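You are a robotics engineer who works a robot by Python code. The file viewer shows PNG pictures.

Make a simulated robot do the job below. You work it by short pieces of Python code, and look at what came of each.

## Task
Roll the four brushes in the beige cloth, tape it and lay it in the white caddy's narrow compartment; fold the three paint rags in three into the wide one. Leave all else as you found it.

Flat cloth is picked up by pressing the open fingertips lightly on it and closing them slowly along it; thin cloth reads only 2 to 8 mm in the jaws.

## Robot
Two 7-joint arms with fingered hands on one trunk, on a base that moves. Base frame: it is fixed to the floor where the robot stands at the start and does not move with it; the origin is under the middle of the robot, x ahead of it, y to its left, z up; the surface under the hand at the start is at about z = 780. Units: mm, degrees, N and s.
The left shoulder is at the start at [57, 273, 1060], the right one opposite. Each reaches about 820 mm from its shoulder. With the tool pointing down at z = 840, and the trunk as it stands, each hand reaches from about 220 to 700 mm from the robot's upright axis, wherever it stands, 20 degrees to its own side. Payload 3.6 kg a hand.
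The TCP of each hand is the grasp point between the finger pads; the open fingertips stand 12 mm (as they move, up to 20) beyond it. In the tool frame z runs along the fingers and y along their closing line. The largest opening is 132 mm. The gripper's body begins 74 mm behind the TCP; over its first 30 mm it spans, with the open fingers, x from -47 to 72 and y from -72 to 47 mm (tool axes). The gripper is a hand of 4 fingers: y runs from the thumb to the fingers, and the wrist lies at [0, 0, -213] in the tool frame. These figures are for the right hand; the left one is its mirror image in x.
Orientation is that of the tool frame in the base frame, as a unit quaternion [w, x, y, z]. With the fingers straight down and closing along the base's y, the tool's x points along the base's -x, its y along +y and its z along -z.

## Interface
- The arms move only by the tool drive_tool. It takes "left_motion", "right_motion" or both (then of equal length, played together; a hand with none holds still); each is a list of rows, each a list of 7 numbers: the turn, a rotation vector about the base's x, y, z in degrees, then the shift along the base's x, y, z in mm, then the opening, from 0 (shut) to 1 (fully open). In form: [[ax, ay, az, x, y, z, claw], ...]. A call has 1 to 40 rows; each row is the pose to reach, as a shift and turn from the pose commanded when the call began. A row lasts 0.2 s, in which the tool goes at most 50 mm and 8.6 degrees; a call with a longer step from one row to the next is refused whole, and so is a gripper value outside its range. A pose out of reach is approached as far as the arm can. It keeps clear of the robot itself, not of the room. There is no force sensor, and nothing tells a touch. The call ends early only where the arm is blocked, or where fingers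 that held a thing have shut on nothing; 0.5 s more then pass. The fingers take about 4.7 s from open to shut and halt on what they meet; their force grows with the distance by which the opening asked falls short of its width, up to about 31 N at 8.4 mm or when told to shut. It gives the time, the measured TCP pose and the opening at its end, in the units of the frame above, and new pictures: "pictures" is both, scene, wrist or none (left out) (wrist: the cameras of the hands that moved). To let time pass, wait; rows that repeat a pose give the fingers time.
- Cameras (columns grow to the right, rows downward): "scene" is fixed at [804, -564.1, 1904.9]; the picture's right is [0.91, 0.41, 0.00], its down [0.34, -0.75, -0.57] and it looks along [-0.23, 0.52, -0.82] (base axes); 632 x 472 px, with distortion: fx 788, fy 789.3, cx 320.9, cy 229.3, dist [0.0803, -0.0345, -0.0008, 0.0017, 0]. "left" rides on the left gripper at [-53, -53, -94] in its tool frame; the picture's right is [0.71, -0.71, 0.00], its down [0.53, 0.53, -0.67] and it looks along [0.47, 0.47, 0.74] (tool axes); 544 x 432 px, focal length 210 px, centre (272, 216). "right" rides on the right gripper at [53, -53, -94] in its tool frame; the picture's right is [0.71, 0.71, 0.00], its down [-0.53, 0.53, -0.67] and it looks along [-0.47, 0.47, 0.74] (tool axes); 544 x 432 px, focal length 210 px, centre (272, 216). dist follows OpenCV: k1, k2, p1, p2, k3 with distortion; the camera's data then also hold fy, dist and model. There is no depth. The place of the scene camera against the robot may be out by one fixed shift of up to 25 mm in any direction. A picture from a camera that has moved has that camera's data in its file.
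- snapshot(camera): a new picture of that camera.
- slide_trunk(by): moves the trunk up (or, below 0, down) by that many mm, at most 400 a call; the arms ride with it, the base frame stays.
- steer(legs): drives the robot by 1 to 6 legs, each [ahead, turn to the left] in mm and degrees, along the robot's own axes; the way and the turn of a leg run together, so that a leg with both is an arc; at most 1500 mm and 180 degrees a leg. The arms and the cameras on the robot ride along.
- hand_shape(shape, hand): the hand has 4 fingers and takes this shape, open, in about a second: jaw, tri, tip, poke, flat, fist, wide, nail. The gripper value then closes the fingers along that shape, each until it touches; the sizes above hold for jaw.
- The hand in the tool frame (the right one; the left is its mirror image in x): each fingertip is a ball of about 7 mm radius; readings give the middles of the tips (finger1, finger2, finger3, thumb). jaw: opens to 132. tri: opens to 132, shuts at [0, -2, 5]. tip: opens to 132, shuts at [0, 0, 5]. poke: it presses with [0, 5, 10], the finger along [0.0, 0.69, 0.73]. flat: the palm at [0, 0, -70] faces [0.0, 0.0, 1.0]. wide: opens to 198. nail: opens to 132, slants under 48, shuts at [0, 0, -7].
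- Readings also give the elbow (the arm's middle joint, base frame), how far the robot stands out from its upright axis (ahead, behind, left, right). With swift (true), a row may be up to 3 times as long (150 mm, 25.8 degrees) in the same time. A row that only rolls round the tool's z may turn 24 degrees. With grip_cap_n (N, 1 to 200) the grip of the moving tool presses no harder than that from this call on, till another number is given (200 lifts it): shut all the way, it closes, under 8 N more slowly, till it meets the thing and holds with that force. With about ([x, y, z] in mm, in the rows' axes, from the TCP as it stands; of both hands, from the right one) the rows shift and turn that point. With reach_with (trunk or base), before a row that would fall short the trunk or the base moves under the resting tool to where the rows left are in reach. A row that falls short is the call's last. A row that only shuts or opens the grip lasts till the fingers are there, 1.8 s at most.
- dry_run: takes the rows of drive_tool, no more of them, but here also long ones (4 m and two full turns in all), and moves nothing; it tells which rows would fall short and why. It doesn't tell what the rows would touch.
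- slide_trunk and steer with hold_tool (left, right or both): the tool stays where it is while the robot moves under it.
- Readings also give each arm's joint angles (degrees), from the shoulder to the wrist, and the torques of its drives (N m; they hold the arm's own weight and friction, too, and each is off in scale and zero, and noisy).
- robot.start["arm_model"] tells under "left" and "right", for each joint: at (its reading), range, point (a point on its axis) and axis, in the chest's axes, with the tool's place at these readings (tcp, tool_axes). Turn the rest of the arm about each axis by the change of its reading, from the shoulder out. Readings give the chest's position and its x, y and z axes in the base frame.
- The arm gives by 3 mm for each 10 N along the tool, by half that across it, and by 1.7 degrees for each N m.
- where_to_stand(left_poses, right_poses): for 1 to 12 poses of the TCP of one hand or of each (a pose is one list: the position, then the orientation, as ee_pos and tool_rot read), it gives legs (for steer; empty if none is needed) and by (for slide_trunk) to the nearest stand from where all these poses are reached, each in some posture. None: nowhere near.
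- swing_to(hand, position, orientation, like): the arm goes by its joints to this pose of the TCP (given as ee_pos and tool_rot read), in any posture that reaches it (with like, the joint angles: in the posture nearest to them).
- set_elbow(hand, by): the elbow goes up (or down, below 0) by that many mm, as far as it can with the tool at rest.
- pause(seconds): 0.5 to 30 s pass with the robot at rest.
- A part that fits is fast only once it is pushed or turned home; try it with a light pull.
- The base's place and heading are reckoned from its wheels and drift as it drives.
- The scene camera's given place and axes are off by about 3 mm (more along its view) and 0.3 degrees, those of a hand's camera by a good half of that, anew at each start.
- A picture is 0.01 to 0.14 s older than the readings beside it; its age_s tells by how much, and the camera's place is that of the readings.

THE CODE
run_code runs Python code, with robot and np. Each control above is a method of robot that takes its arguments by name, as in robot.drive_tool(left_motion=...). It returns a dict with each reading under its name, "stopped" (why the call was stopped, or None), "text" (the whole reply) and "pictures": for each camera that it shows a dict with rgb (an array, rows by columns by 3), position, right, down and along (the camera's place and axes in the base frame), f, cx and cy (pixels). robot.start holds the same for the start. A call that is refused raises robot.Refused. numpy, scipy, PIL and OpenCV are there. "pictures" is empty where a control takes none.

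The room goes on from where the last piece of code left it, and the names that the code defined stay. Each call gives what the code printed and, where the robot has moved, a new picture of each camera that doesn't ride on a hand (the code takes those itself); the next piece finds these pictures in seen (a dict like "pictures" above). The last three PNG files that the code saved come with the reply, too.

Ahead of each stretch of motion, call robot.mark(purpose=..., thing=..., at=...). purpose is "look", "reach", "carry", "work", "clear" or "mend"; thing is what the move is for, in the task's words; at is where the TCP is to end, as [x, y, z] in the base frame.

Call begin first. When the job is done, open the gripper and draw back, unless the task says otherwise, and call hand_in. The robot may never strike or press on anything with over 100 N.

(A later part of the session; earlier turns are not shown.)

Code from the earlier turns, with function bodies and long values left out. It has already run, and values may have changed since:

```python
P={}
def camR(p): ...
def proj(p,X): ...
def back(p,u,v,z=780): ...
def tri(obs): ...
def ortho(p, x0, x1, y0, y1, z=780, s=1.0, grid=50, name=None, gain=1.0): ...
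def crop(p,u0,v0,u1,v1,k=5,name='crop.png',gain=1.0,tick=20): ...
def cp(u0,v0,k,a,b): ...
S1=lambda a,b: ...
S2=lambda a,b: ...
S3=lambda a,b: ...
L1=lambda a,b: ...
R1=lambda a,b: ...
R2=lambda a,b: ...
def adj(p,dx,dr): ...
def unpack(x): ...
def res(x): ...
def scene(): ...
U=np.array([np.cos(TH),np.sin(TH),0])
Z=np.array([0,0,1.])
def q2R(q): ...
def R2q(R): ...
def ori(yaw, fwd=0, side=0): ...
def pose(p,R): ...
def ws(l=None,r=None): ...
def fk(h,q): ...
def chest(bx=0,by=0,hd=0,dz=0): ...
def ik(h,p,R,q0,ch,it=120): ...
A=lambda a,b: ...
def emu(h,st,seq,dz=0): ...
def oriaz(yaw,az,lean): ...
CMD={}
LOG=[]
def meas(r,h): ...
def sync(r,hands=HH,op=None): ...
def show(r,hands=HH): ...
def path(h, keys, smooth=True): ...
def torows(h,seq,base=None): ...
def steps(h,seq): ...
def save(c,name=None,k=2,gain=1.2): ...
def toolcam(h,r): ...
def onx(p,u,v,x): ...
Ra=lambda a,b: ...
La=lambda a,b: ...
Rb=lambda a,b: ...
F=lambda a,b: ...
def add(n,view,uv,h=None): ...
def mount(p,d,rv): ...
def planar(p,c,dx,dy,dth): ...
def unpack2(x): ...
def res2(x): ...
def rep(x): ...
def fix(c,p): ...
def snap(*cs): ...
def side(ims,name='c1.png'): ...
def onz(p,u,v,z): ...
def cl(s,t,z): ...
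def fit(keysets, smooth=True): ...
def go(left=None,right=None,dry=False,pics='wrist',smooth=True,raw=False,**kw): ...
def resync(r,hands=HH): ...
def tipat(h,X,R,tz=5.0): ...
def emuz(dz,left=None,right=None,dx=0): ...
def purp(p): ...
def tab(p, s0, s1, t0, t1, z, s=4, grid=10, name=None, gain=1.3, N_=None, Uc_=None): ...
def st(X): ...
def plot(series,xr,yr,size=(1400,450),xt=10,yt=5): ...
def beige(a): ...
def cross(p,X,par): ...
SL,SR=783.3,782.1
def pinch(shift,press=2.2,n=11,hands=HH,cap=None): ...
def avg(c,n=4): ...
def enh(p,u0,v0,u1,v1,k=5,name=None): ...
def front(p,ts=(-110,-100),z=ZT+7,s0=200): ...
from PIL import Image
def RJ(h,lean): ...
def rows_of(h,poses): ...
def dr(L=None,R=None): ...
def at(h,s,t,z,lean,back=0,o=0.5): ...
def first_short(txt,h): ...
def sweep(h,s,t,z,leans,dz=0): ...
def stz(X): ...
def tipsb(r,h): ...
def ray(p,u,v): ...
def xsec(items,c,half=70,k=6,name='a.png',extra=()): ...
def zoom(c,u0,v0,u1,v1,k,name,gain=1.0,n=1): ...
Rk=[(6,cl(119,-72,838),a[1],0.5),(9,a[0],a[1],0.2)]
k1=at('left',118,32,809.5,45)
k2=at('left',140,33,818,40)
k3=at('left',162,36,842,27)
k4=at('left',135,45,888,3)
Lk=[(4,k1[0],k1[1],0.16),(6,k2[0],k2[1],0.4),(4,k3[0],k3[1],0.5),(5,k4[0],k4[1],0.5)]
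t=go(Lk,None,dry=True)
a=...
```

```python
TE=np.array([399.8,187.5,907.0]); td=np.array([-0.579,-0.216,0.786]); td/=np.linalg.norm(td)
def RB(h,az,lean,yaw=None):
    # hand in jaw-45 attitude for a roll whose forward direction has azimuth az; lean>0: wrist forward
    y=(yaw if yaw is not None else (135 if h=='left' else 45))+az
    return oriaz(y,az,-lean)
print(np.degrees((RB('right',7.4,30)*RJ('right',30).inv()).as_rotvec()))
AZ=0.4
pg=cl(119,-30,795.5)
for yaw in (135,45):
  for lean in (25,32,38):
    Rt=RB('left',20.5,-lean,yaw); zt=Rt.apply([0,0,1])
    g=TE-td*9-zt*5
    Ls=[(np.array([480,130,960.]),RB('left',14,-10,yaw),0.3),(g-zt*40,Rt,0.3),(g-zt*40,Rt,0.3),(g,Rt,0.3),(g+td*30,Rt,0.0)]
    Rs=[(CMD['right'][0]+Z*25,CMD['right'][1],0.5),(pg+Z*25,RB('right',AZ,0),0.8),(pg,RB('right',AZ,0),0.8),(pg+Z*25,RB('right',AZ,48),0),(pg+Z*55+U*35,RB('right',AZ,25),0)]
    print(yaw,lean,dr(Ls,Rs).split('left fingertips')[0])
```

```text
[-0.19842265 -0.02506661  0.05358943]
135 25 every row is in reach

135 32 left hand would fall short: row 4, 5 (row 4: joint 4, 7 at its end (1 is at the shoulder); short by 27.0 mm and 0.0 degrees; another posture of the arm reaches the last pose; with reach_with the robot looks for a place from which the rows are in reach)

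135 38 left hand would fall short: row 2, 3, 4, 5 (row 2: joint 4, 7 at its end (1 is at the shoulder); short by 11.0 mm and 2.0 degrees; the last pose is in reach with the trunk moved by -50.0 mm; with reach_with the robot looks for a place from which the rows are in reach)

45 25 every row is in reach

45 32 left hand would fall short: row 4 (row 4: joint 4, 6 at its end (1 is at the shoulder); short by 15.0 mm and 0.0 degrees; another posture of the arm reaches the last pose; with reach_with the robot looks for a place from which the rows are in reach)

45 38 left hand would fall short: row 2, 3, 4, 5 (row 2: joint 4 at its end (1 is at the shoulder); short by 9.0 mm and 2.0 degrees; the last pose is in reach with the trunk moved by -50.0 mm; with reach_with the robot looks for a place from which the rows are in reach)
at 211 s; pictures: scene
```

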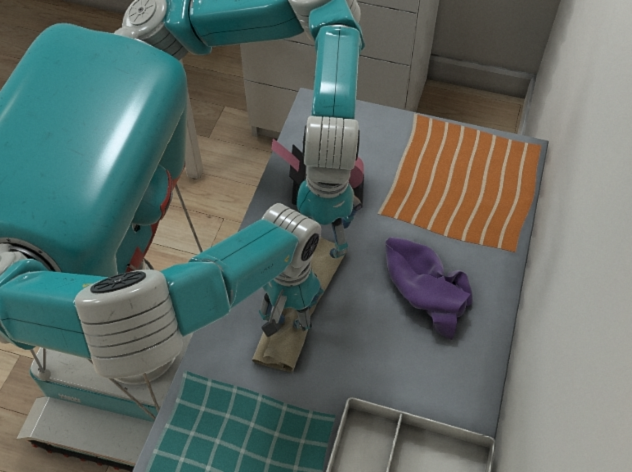

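```python
Rt=RB('left',20.5,-23,135); zt=Rt.apply([0,0,1]); g=TE-td*9-zt*5
R0=RB('right',AZ,0); pg=cl(120,-30,795.3)
robot.mark(purpose='reach',thing='rolled beige cloth and tape',at=[float(x) for x in pg])
Lk=[(6,np.array([500,100,945.]),RB('left',12,-6,135),0.42),(10,g-zt*44,Rt,0.33),(5,None,None,0.33)]
Rk=[(4,CMD['right'][0]+Z*17,None,0.36),(11,pg+Z*30,R0,0.81),(6,pg,R0,0.81)]
t=go(Lk,Rk,dry=True)
if t.startswith('every'):
    r=go(Lk,Rk,pics='none')
    snap()
    Image.fromarray(P['left']['rgb']).resize((1088,864),Image.LANCZOS).save('left.png')
    Image.fromarray(np.clip(P['right']['rgb']*1.4,0,255).astype('uint8')).resize((1088,864),Image.LANCZOS).save('right.png')
```

```text
21 rows {'left': (np.float64(18.7), np.float64(1.9)), 'right': (np.float64(6.6), np.float64(0.6))}
every row is in reach
left fingertips at the last pose, as now bent (base frame): [[355.0, 200.0, 929.0], [374.0, 149.0, 929.0], [423.0, 166.0, 951.0], [403.0, 218.0, 951.0]]
right fingertips at the last pose, as now bent (base frame): [[523.0, -19.0, 791.0], [523.0, 9.0, 791.0], [550.0, 8.0, 791.0], [551.0, -19.0, 791.0]]
t 215.5 stopped None
left pos [386.8 182.6 945. ] d [-0.3 -0.1 -0. ] rot err [ 0.1 -0.1  0. ] w 44.9 q [135.  58. -72. 138. -65.  90. 164.] tq [7.98, 1.07, 3.21, -3.24, -0.11, 0.14, 0.14]
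   tips [[-29.0, -0.8, 5.4], [0.1, 28.8, 5.0], [29.5, 0.6, 4.7], [0.4, -28.8, 5.6]]
right pos [536.2  -5.6 795.1] d [-0.4 -0.5 -0.2] rot err [-0.2  0.2 -0.1] w 106.9 q [ 134.   42. -115.  110.  123.  -56.  -51.] tq [14.28, 4.36, 2.34, -2.02, 0.0, 0.06, 0.12]
   tips [[58.6, 0.3, 6.0], [0.5, 60.1, 6.7], [-58.9, 0.4, 4.8], [-0.2, -60.1, 5.8]]
at 216 s; pictures: scene, left.png, right.png
```

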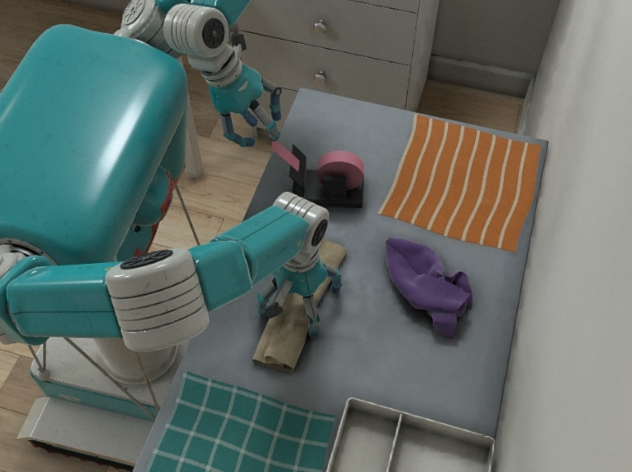

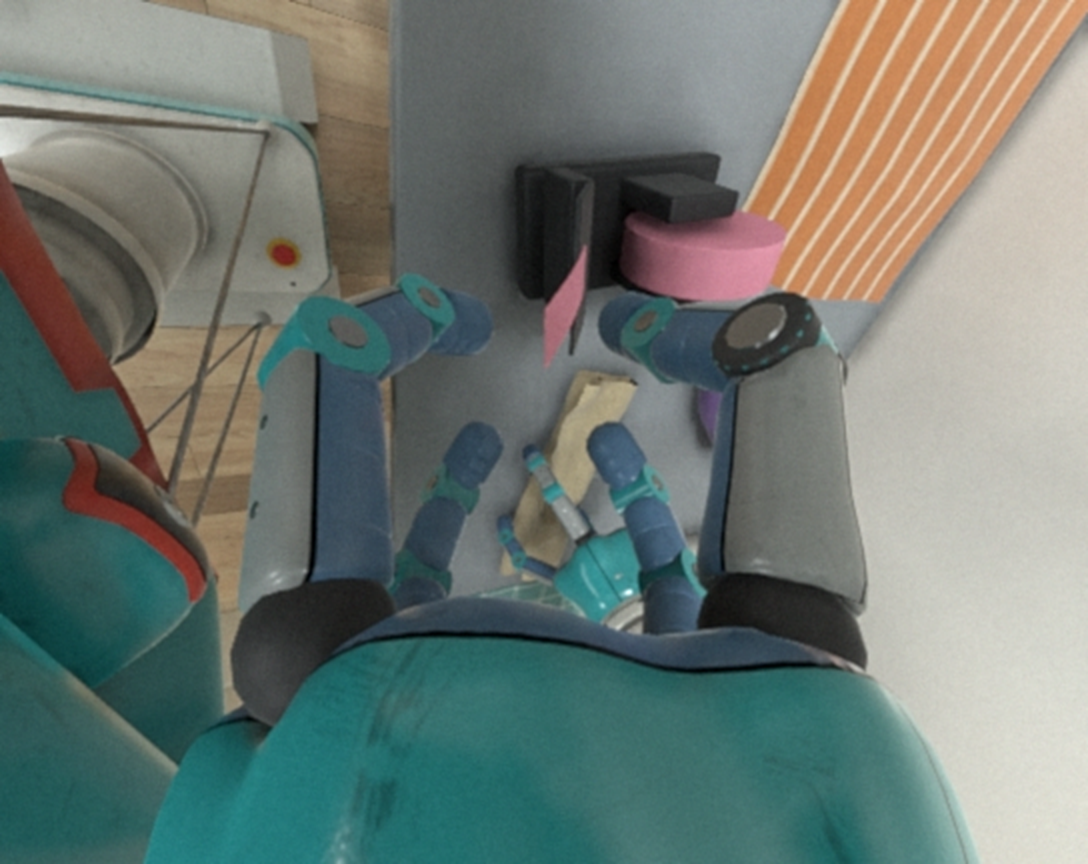

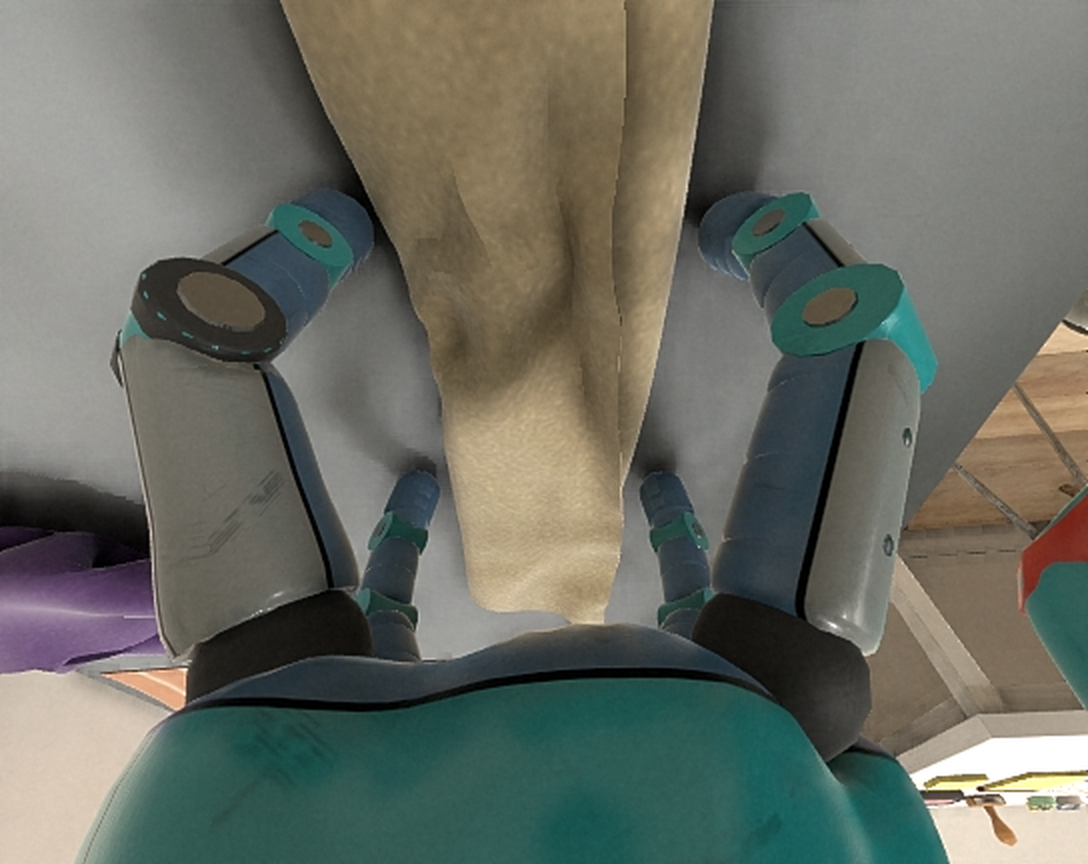

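```python
r=robot.drive_tool(right_motion=[[0,0,0,0,0,0,0.0]]*2,grip_cap_n=10); LOG.append(r); CMD['right'][2]=0.0; show(r,('right',))
snap()
Image.fromarray(np.clip(P['right']['rgb']*1.4,0,255).astype('uint8')).resize((1088,864),Image.LANCZOS).save('right.png')
zoom('left',235,170,335,310,6,'a.png',1.0)
zoom('scene',235,230,360,385,6,'b.png',1.3)
```

```text
t 219.0 stopped None
right pos [536.2  -4.6 799.2] d [-0.4  0.5  3.9] rot err [-0.  -0.3 -0.1] w 48.4 q [ 134.   42. -114.  110.  123.  -57.  -51.] tq [11.01, 2.1, 1.11, -0.97, 0.22, 0.03, 0.11]
   tips [[26.8, -0.5, 3.9], [0.5, 30.1, 3.8], [-26.2, 0.6, 4.4], [-0.3, -25.5, 2.3]]
at 219 s; pictures: scene, right.png, a.png, b.png
```

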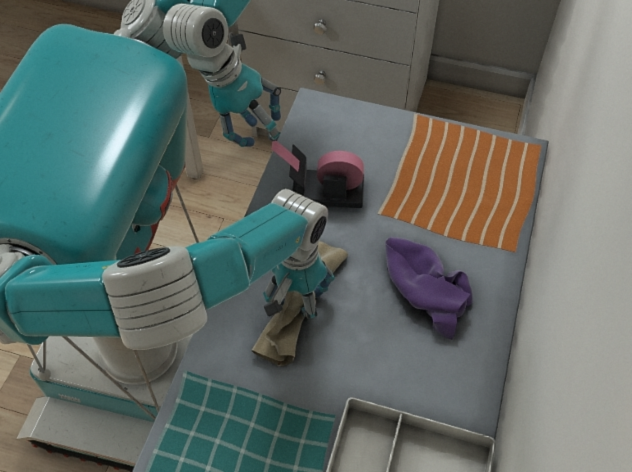

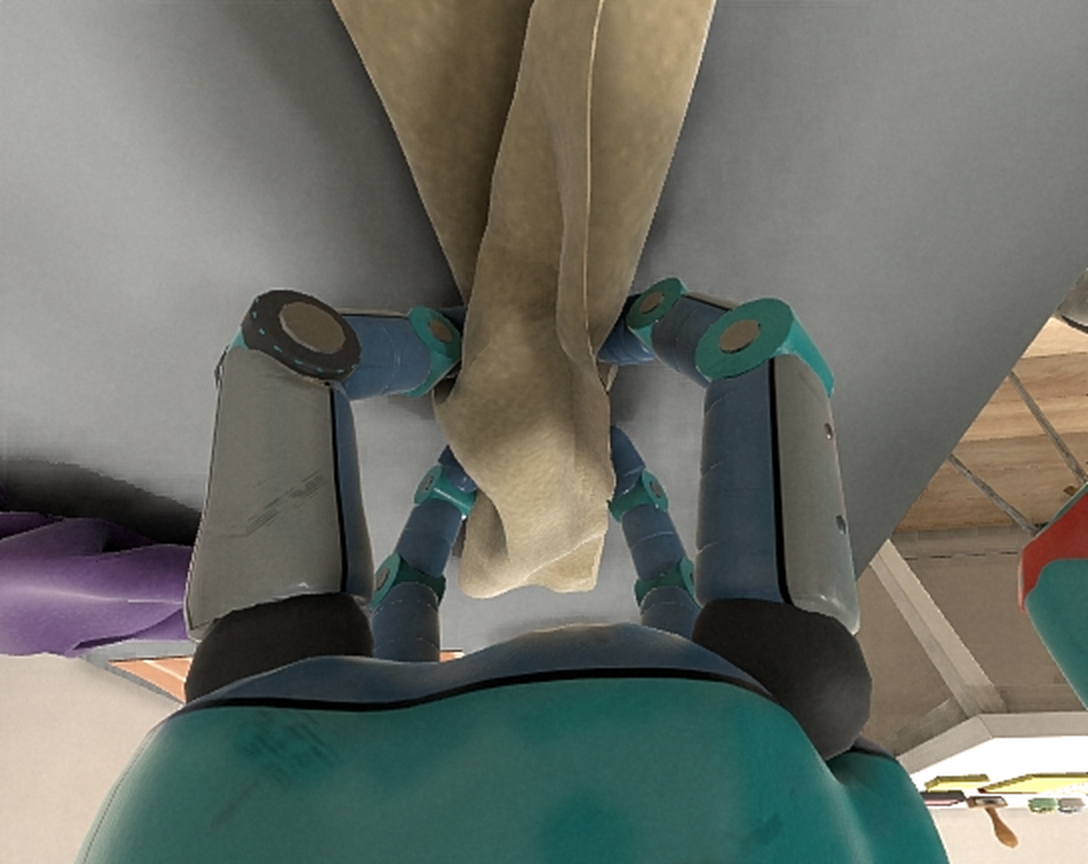

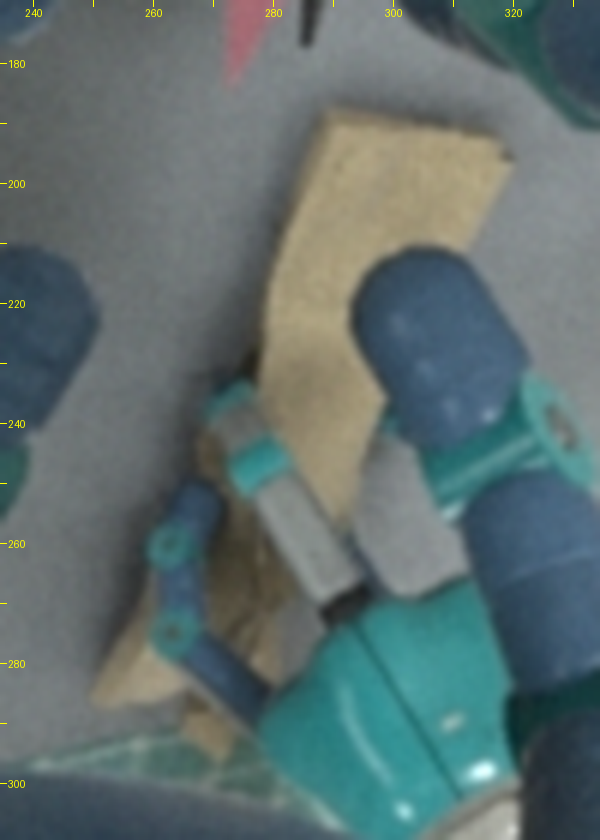

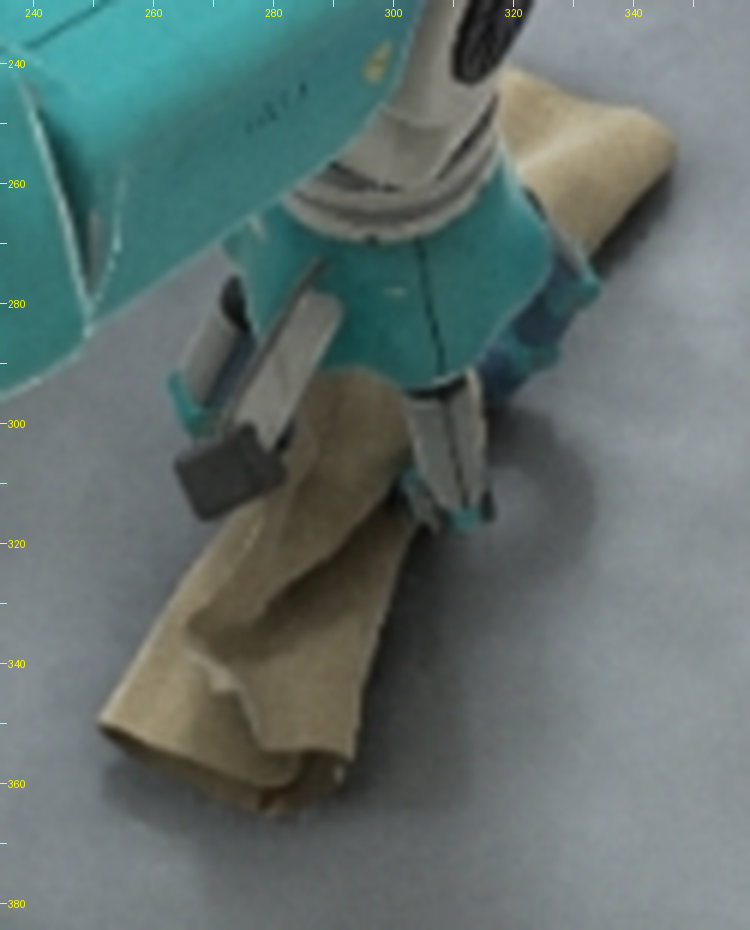

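```python
robot.mark(purpose='work',thing='rolled beige cloth',at=[float(x) for x in cl(134,-31,807)])
def zl(l,d,clear=1.0): 
    l=np.radians(l); return SR+clear+7+d*np.sin(l)+4.5*np.cos(l)+0.2
b=np.array([np.cos(np.radians(AZ)),np.sin(np.radians(AZ)),0])
def rp(ds,z): p=pg+b*ds; p[2]=z; return p
Rk=[(3,rp(4,max(800.5,zl(16,19))),RB('right',AZ,16),0.0),(3,rp(9,zl(32,19)),RB('right',AZ,32),0.0),(3,rp(14,zl(47,19)),RB('right',AZ,47),0.0)]
t=go(None,Rk,dry=True)
if t.startswith('every'):
    r=go(None,Rk,pics='none')
    snap()
    Image.fromarray(np.clip(P['right']['rgb']*1.4,0,255).astype('uint8')).resize((1088,864),Image.LANCZOS).save('right.png')
    zoom('left',235,170,335,310,6,'a.png',1.0,n=4)
    zoom('scene',235,230,360,385,6,'b.png',1.3)
```

```text
9 rows {'right': (np.float64(2.3), np.float64(5.3))}
every row is in reach
right fingertips at the last pose, as now bent (base frame): [[535.0, -24.0, 819.0], [534.0, 15.0, 820.0], [560.0, 13.0, 792.0], [561.0, -23.0, 793.0]]
t 221.9 stopped None
right pos [550.4  -5.1 807.4] d [-0.2 -0.1  0.1] rot err [ 0.1 -0.1  0.1] w 22.6 q [ 108.   34.  -99.   67.  151. -100.  -78.] tq [19.05, 6.38, 2.87, -1.21, 0.37, -0.21, 0.07]
   tips [[11.3, 0.1, 1.8], [-0.1, 14.7, 3.1], [-9.7, -0.6, 1.6], [0.1, -13.9, 3.4]]
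at 223 s; pictures: scene, right.png, a.png, b.png
```

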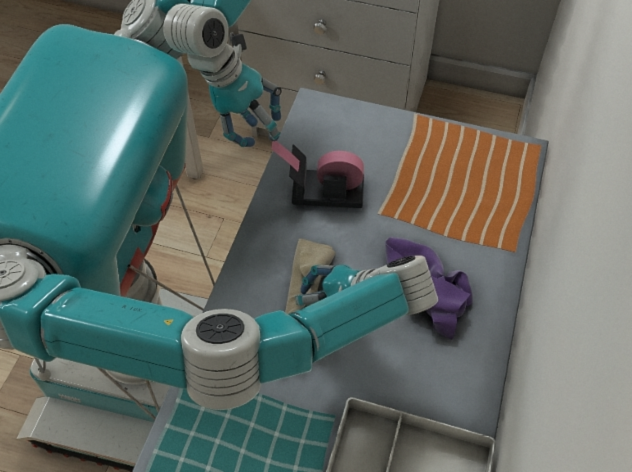

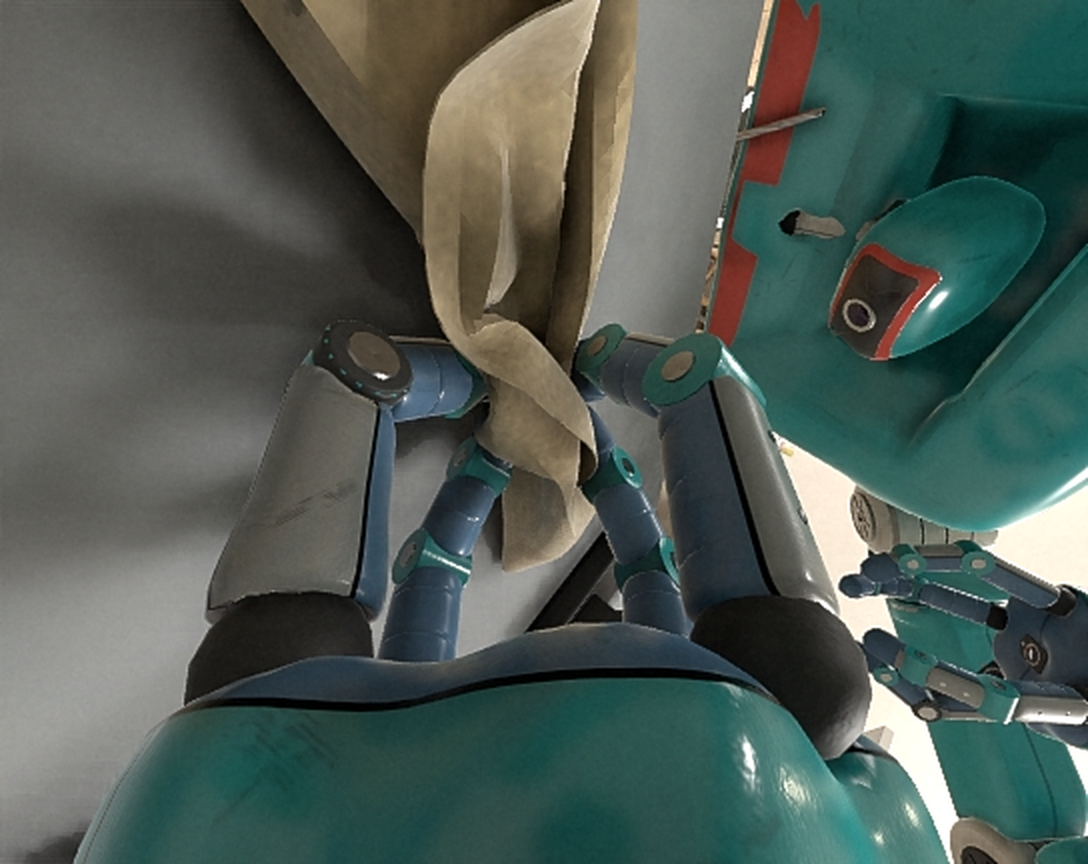

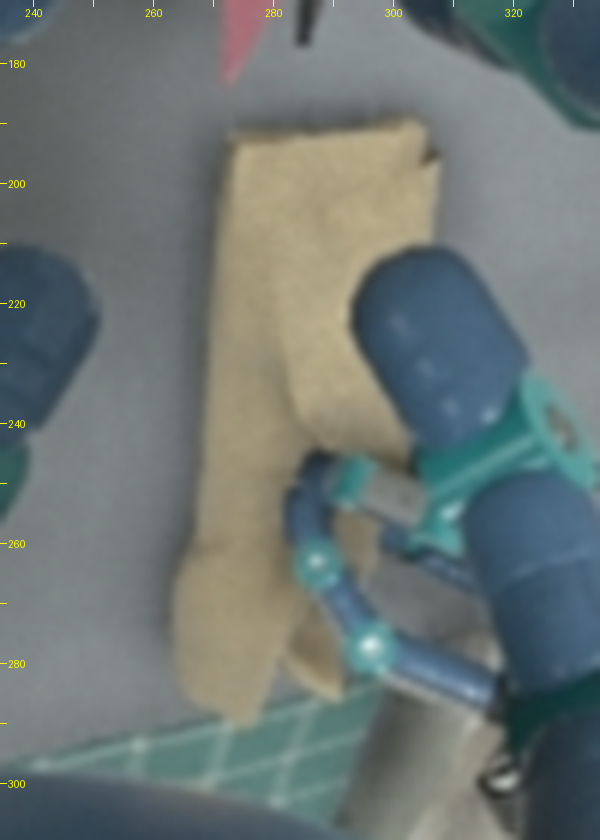

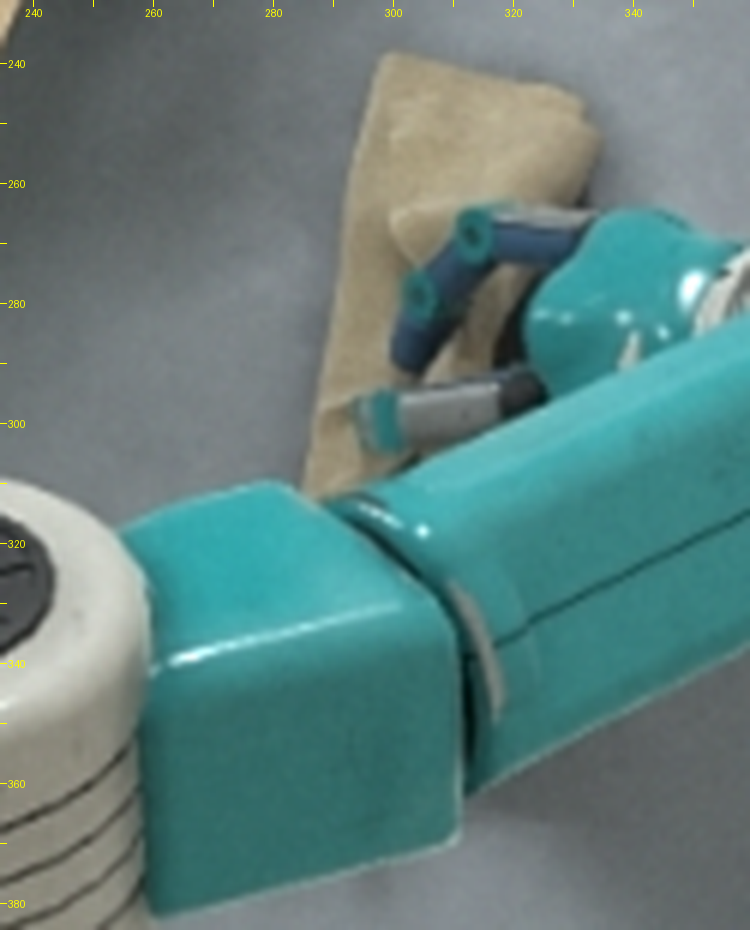

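```python
a=tab(P['left'],50,190,-180,130,795,s=3,grid=10,name='a.png',gain=1.2)
b_=tab(P['scene'],50,190,-180,130,795,s=3,grid=10,name='b.png',gain=1.3)
print(np.round(tipsb(r,'right'),1))
it=[(P['right'],u/2,v/2,'green') for u,v in ((240,0),(420,245),(637,0),(595,290),(600,0),(430,120),(430,280),(500,320),(595,470),(505,570))]
xsec(it,(125,805),extra=[(x[0],x[2],7,'black') for x in tipsb(r,'right')],name='c.png')
```

```text
[[126.1 -38.7 812. ]
 [125.5 -20.1 812.8]
 [138.2 -25.5 801. ]
 [136.9 -41.8 797.9]]
at 223 s; pictures: a.png, b.png, c.png
```

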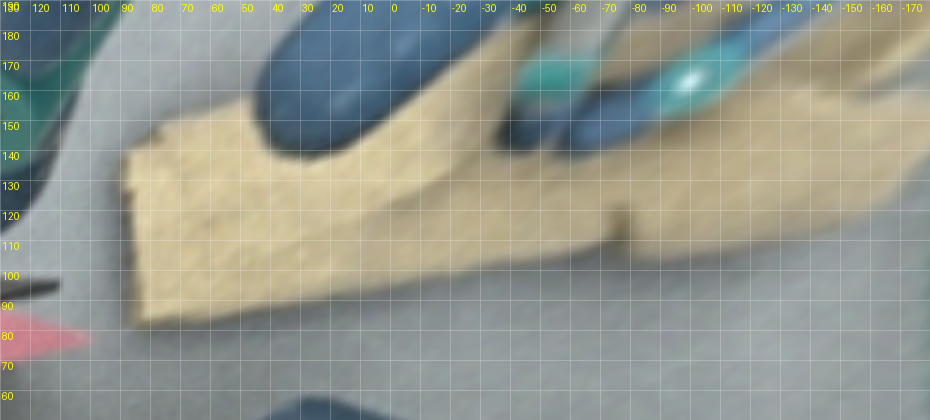

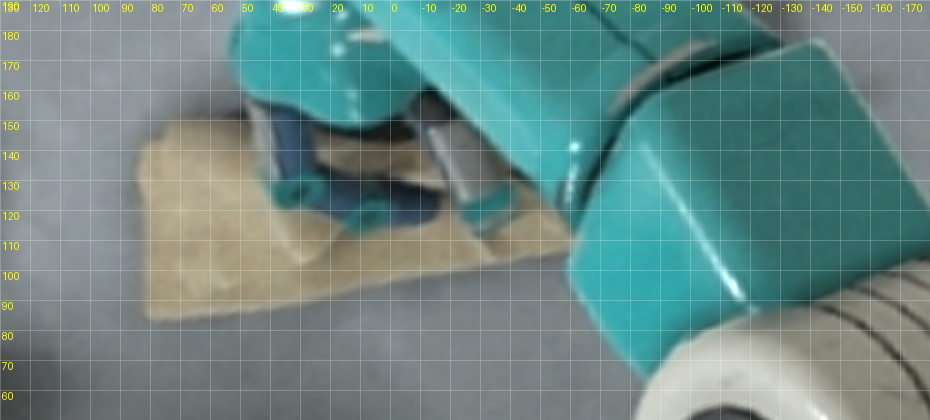

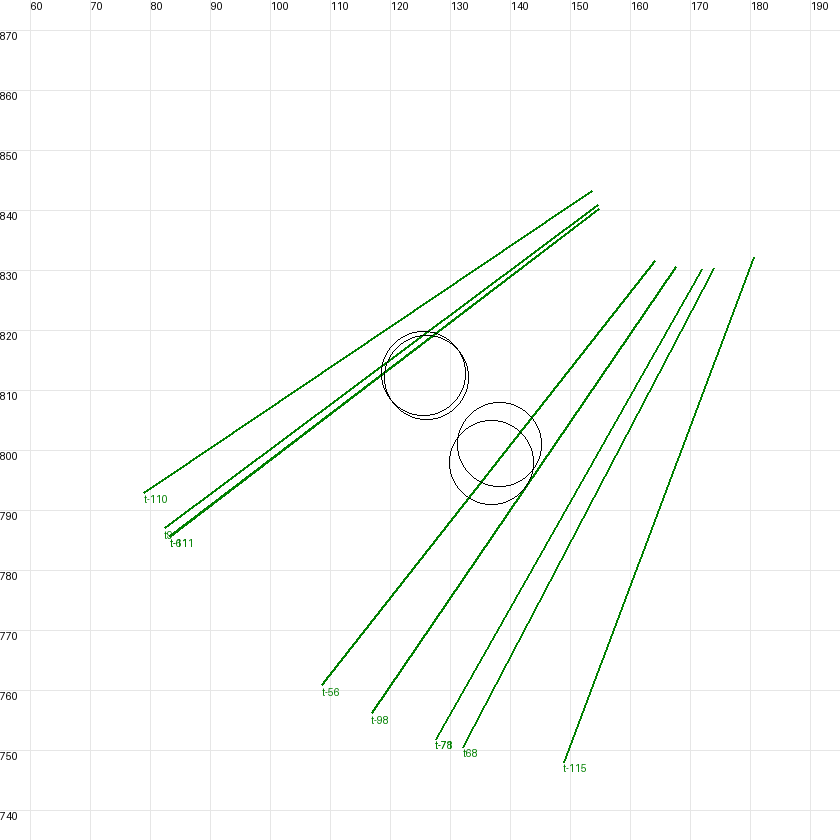

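```python
k1=(cl(130,-30,810.5),RB('right',6,22)); k2=(cl(130,-30,821),RB('right',10,15)); k3=(cl(140,-36,868),RB('right',12,6))
robot.mark(purpose='clear',thing='rolled beige cloth',at=[float(x) for x in k3[0]])
r=go(None,[(5,k1[0],k1[1],0.0),(9,k2[0],k2[1],0.5),(5,k3[0],k3[1],0.55)],pics='none')
snap()
Image.fromarray(np.clip(P['right']['rgb']*1.4,0,255).astype('uint8')).resize((1088,864),Image.LANCZOS).save('right.png')
zoom('left',235,170,335,310,6,'a.png',1.0,n=4)
zoom('scene',235,220,360,385,6,'b.png',1.3)
```

```text
t 227.0 stopped None
right pos [557.3  -8.6 868.4] d [0.2 0.3 0.4] rot err [-0.1  0.   0.1] w 71.8 q [127.  46. -99.  98. 127. -79. -69.] tq [15.57, 4.24, 3.51, -2.23, 0.1, -0.06, 0.0]
   tips [[42.3, -0.2, 5.0], [-0.4, 43.2, 5.0], [-42.4, 0.2, 4.8], [-0.1, -41.9, 5.5]]
at 227 s; pictures: scene, right.png, a.png, b.png
```

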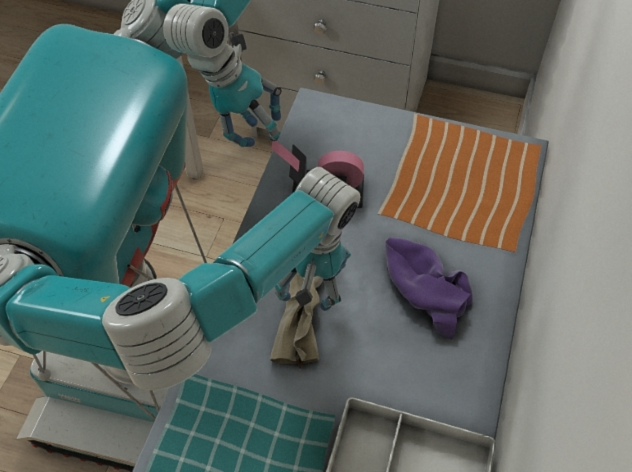

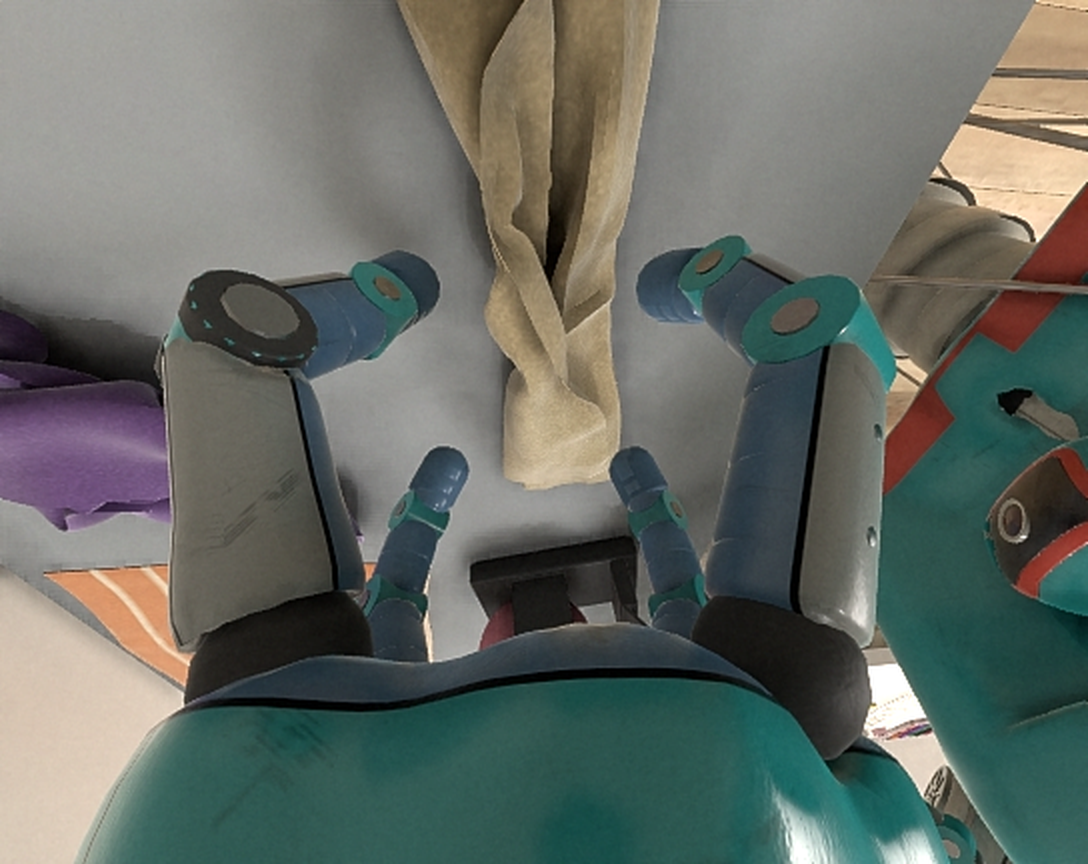

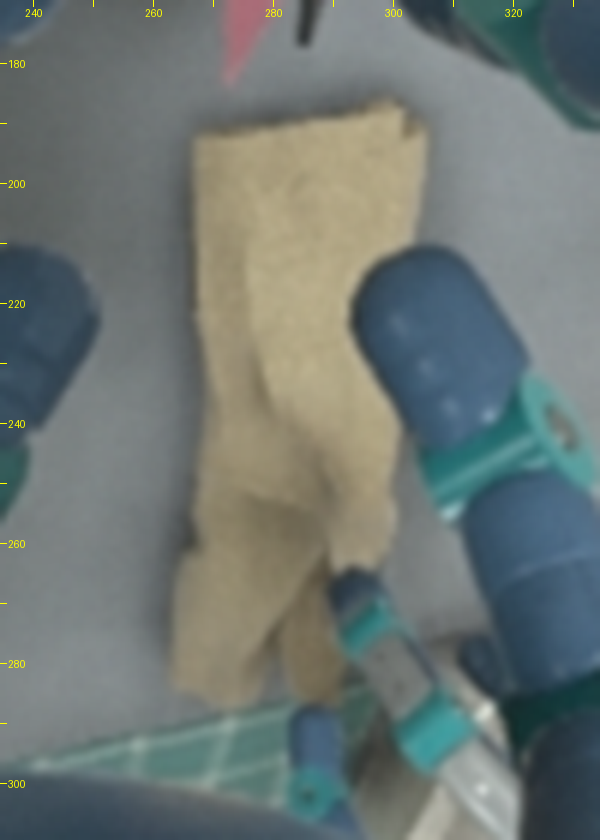

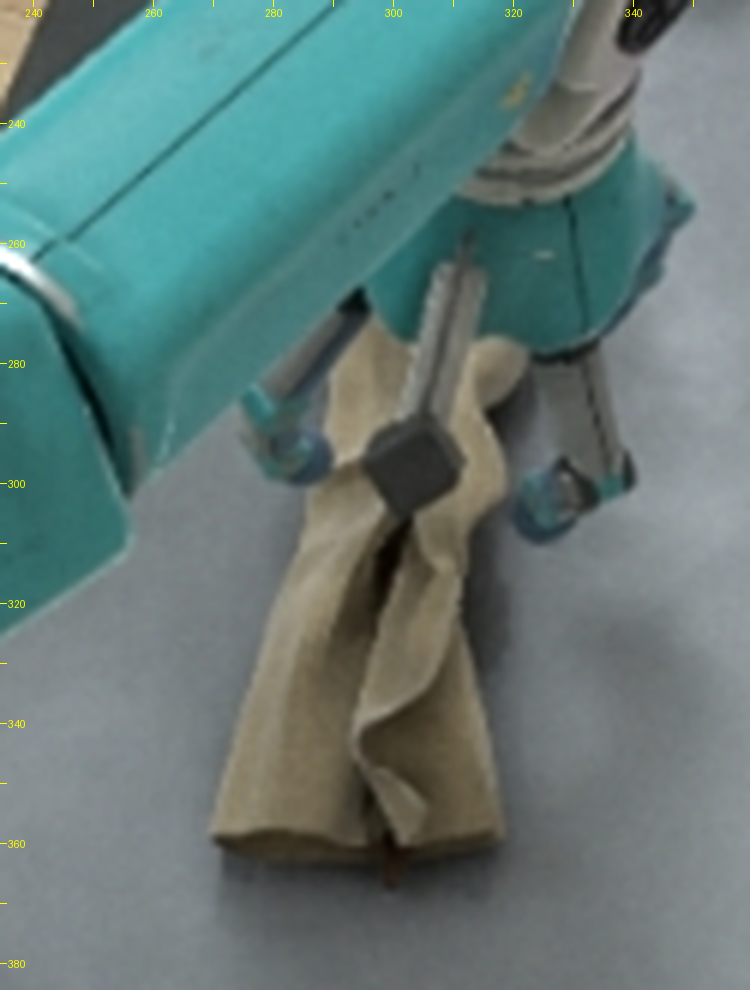

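```python
a=tab(P['right'],60,200,-140,110,800,s=4,grid=10,name='a.png',gain=1.6)
zoom('right',190,0,345,255,4,'b.png',1.7,n=4)
zoom('scene',260,290,330,375,12,'c.png',1.5,n=8)
```

```text
at 227 s; pictures: a.png, b.png, c.png
```

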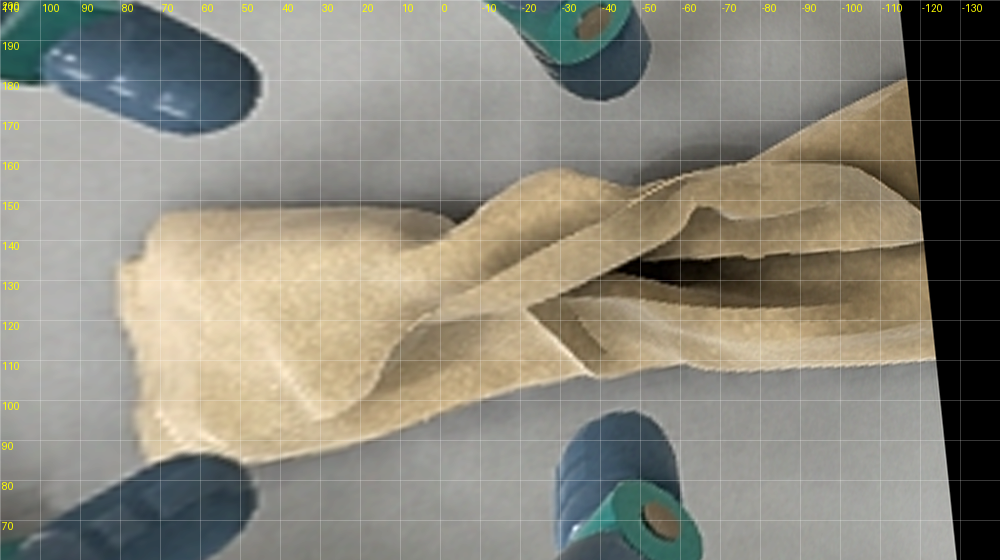

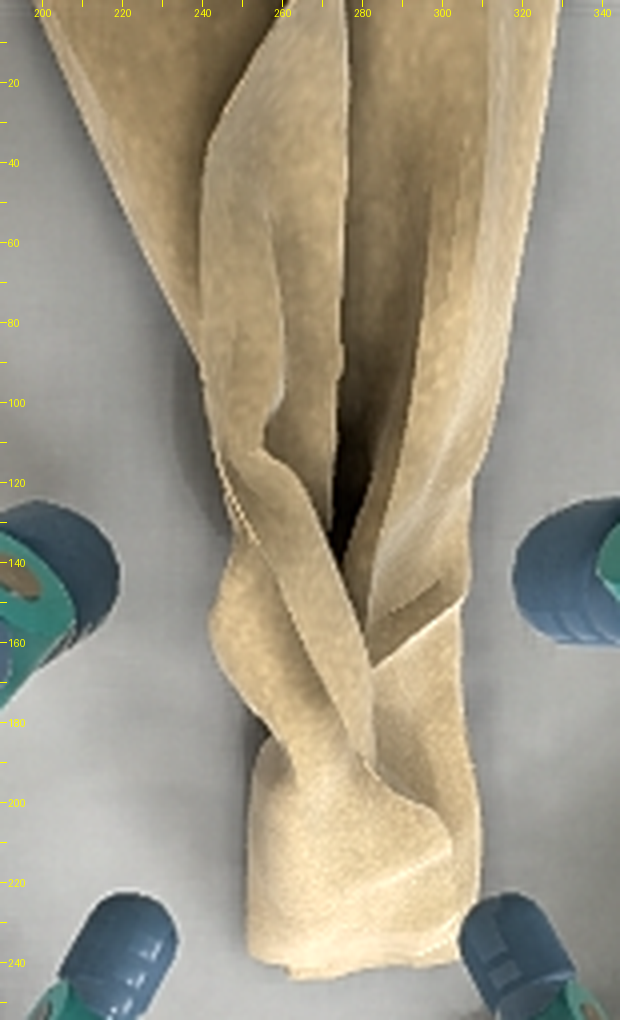

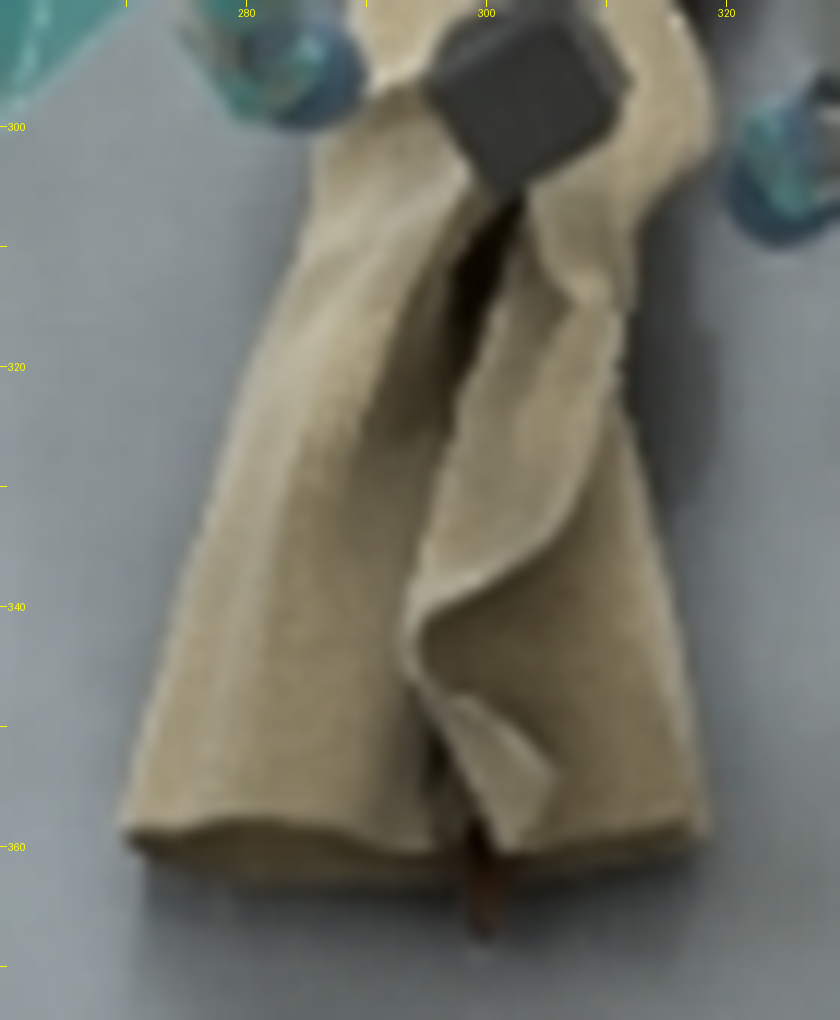

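```python
def T2(*obs):
    X,e=tri([(P[c],u,v) for c,u,v in obs]); print(np.round(stz(X),1),e); return X
T2(('right',241,35),('scene',306,334))
T2(('right',255,112),('scene',306.5,313))
T2(('right',242,100),('scene',311,316))
T2(('right',276,40),('scene',296,330))
T2(('right',305,149),('scene',287,300))
T2(('right',302,211),('left',278,228))
T2(('right',282,167),('left',288,256))
for u,v in ((270,359),(318,359),(300,367.5),(300,360)):
    print([np.round(stz(back(P['scene'],u,v,z)),0) for z in (788,800)])
zoom('scene',270,225,345,320,9,'c.png',1.5,n=8)
```

```text
[ 158.1 -105.5  832.1] [0.3 0.3]
[150.3 -76.2 843. ] [1. 1.]
[158.2 -81.8 847. ] [0.2 0.2]
[ 142.  -105.3  835.3] [0.3 0.3]
[ 98.6 -27.4 774.3] [0.5 0.5]
[100.   22.6 808.2] [1.2 1.2]
[129.3 -34.2 824.7] [0.5 0.5]
[array([ 110., -142.,  788.]), array([ 113., -147.,  800.])]
[array([ 181., -120.,  788.]), array([ 183., -125.,  800.])]
[array([ 159., -142.,  788.]), array([ 161., -147.,  800.])]
[array([ 155., -130.,  788.]), array([ 157., -135.,  800.])]
at 227 s; pictures: c.png
```

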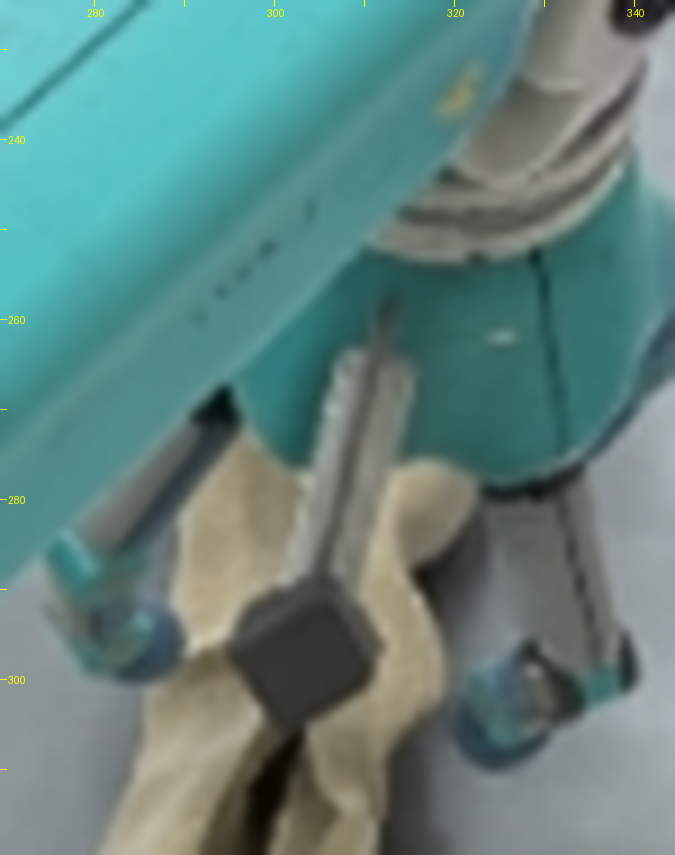

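```python
def od(d): return (2*d*2**.5-14)/132
def pair(h,az,lean,X,d,sd=-1,yaw=None):
    R=RB(h,az,lean,yaw); a=np.radians(az); l=np.radians(lean)
    bb=np.array([np.cos(a),np.sin(a),0]); n=bb*np.cos(l)-Z*np.sin(l)
    return (np.asarray(X)-sd*d*n-5*R.apply([0,0,1]),R,od(d))
az=17
K=[(5,*pair('right',az,-8,cl(172,-52,868),21)),(5,*pair('right',az,-22,cl(194,-54,824),14)),
   (6,*pair('right',az,-22,cl(152,-62,818),19)),(6,*pair('right',az,-22,cl(131,-66,813),30)),(7,*pair('right',az,-22,cl(127,-67,812),44))]
robot.mark(purpose='work',thing='rolled beige cloth',at=[float(x) for x in K[-1][1]])
t=go(None,K,dry=True)
if t.startswith('every'):
    r=go(None,K,pics='none',grip_cap_n=10)
    snap()
    Image.fromarray(np.clip(P['right']['rgb']*1.4,0,255).astype('uint8')).resize((1088,864),Image.LANCZOS).save('right.png')
    zoom('left',235,170,335,310,6,'a.png',1.0,n=4)
    zoom('scene',235,220,360,385,6,'b.png',1.3,n=4)
```

```text
29 rows {'right': (np.float64(14.7), np.float64(3.0))}
every row is in reach
right fingertips at the last pose, as now bent (base frame): [[569.0, -67.0, 818.0], [551.0, -8.0, 818.0], [605.0, 8.0, 840.0], [622.0, -50.0, 840.0]]
t 234.1 stopped None
right pos [585.  -29.6 833.4] d [0.1 0.1 0.3] rot err [ 0.1 -0.2  0.1] w 109.6 q [ 131.   54. -107.  121.   92.  -59.  -50.] tq [14.15, 3.62, 2.57, -1.63, -0.15, 0.0, 0.07]
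   tips [[61.2, 0.0, 5.6], [0.4, 60.5, 6.3], [-62.2, 0.4, 6.4], [-0.1, -62.0, 5.7]]
at 234 s; pictures: scene, right.png, a.png, b.png
```

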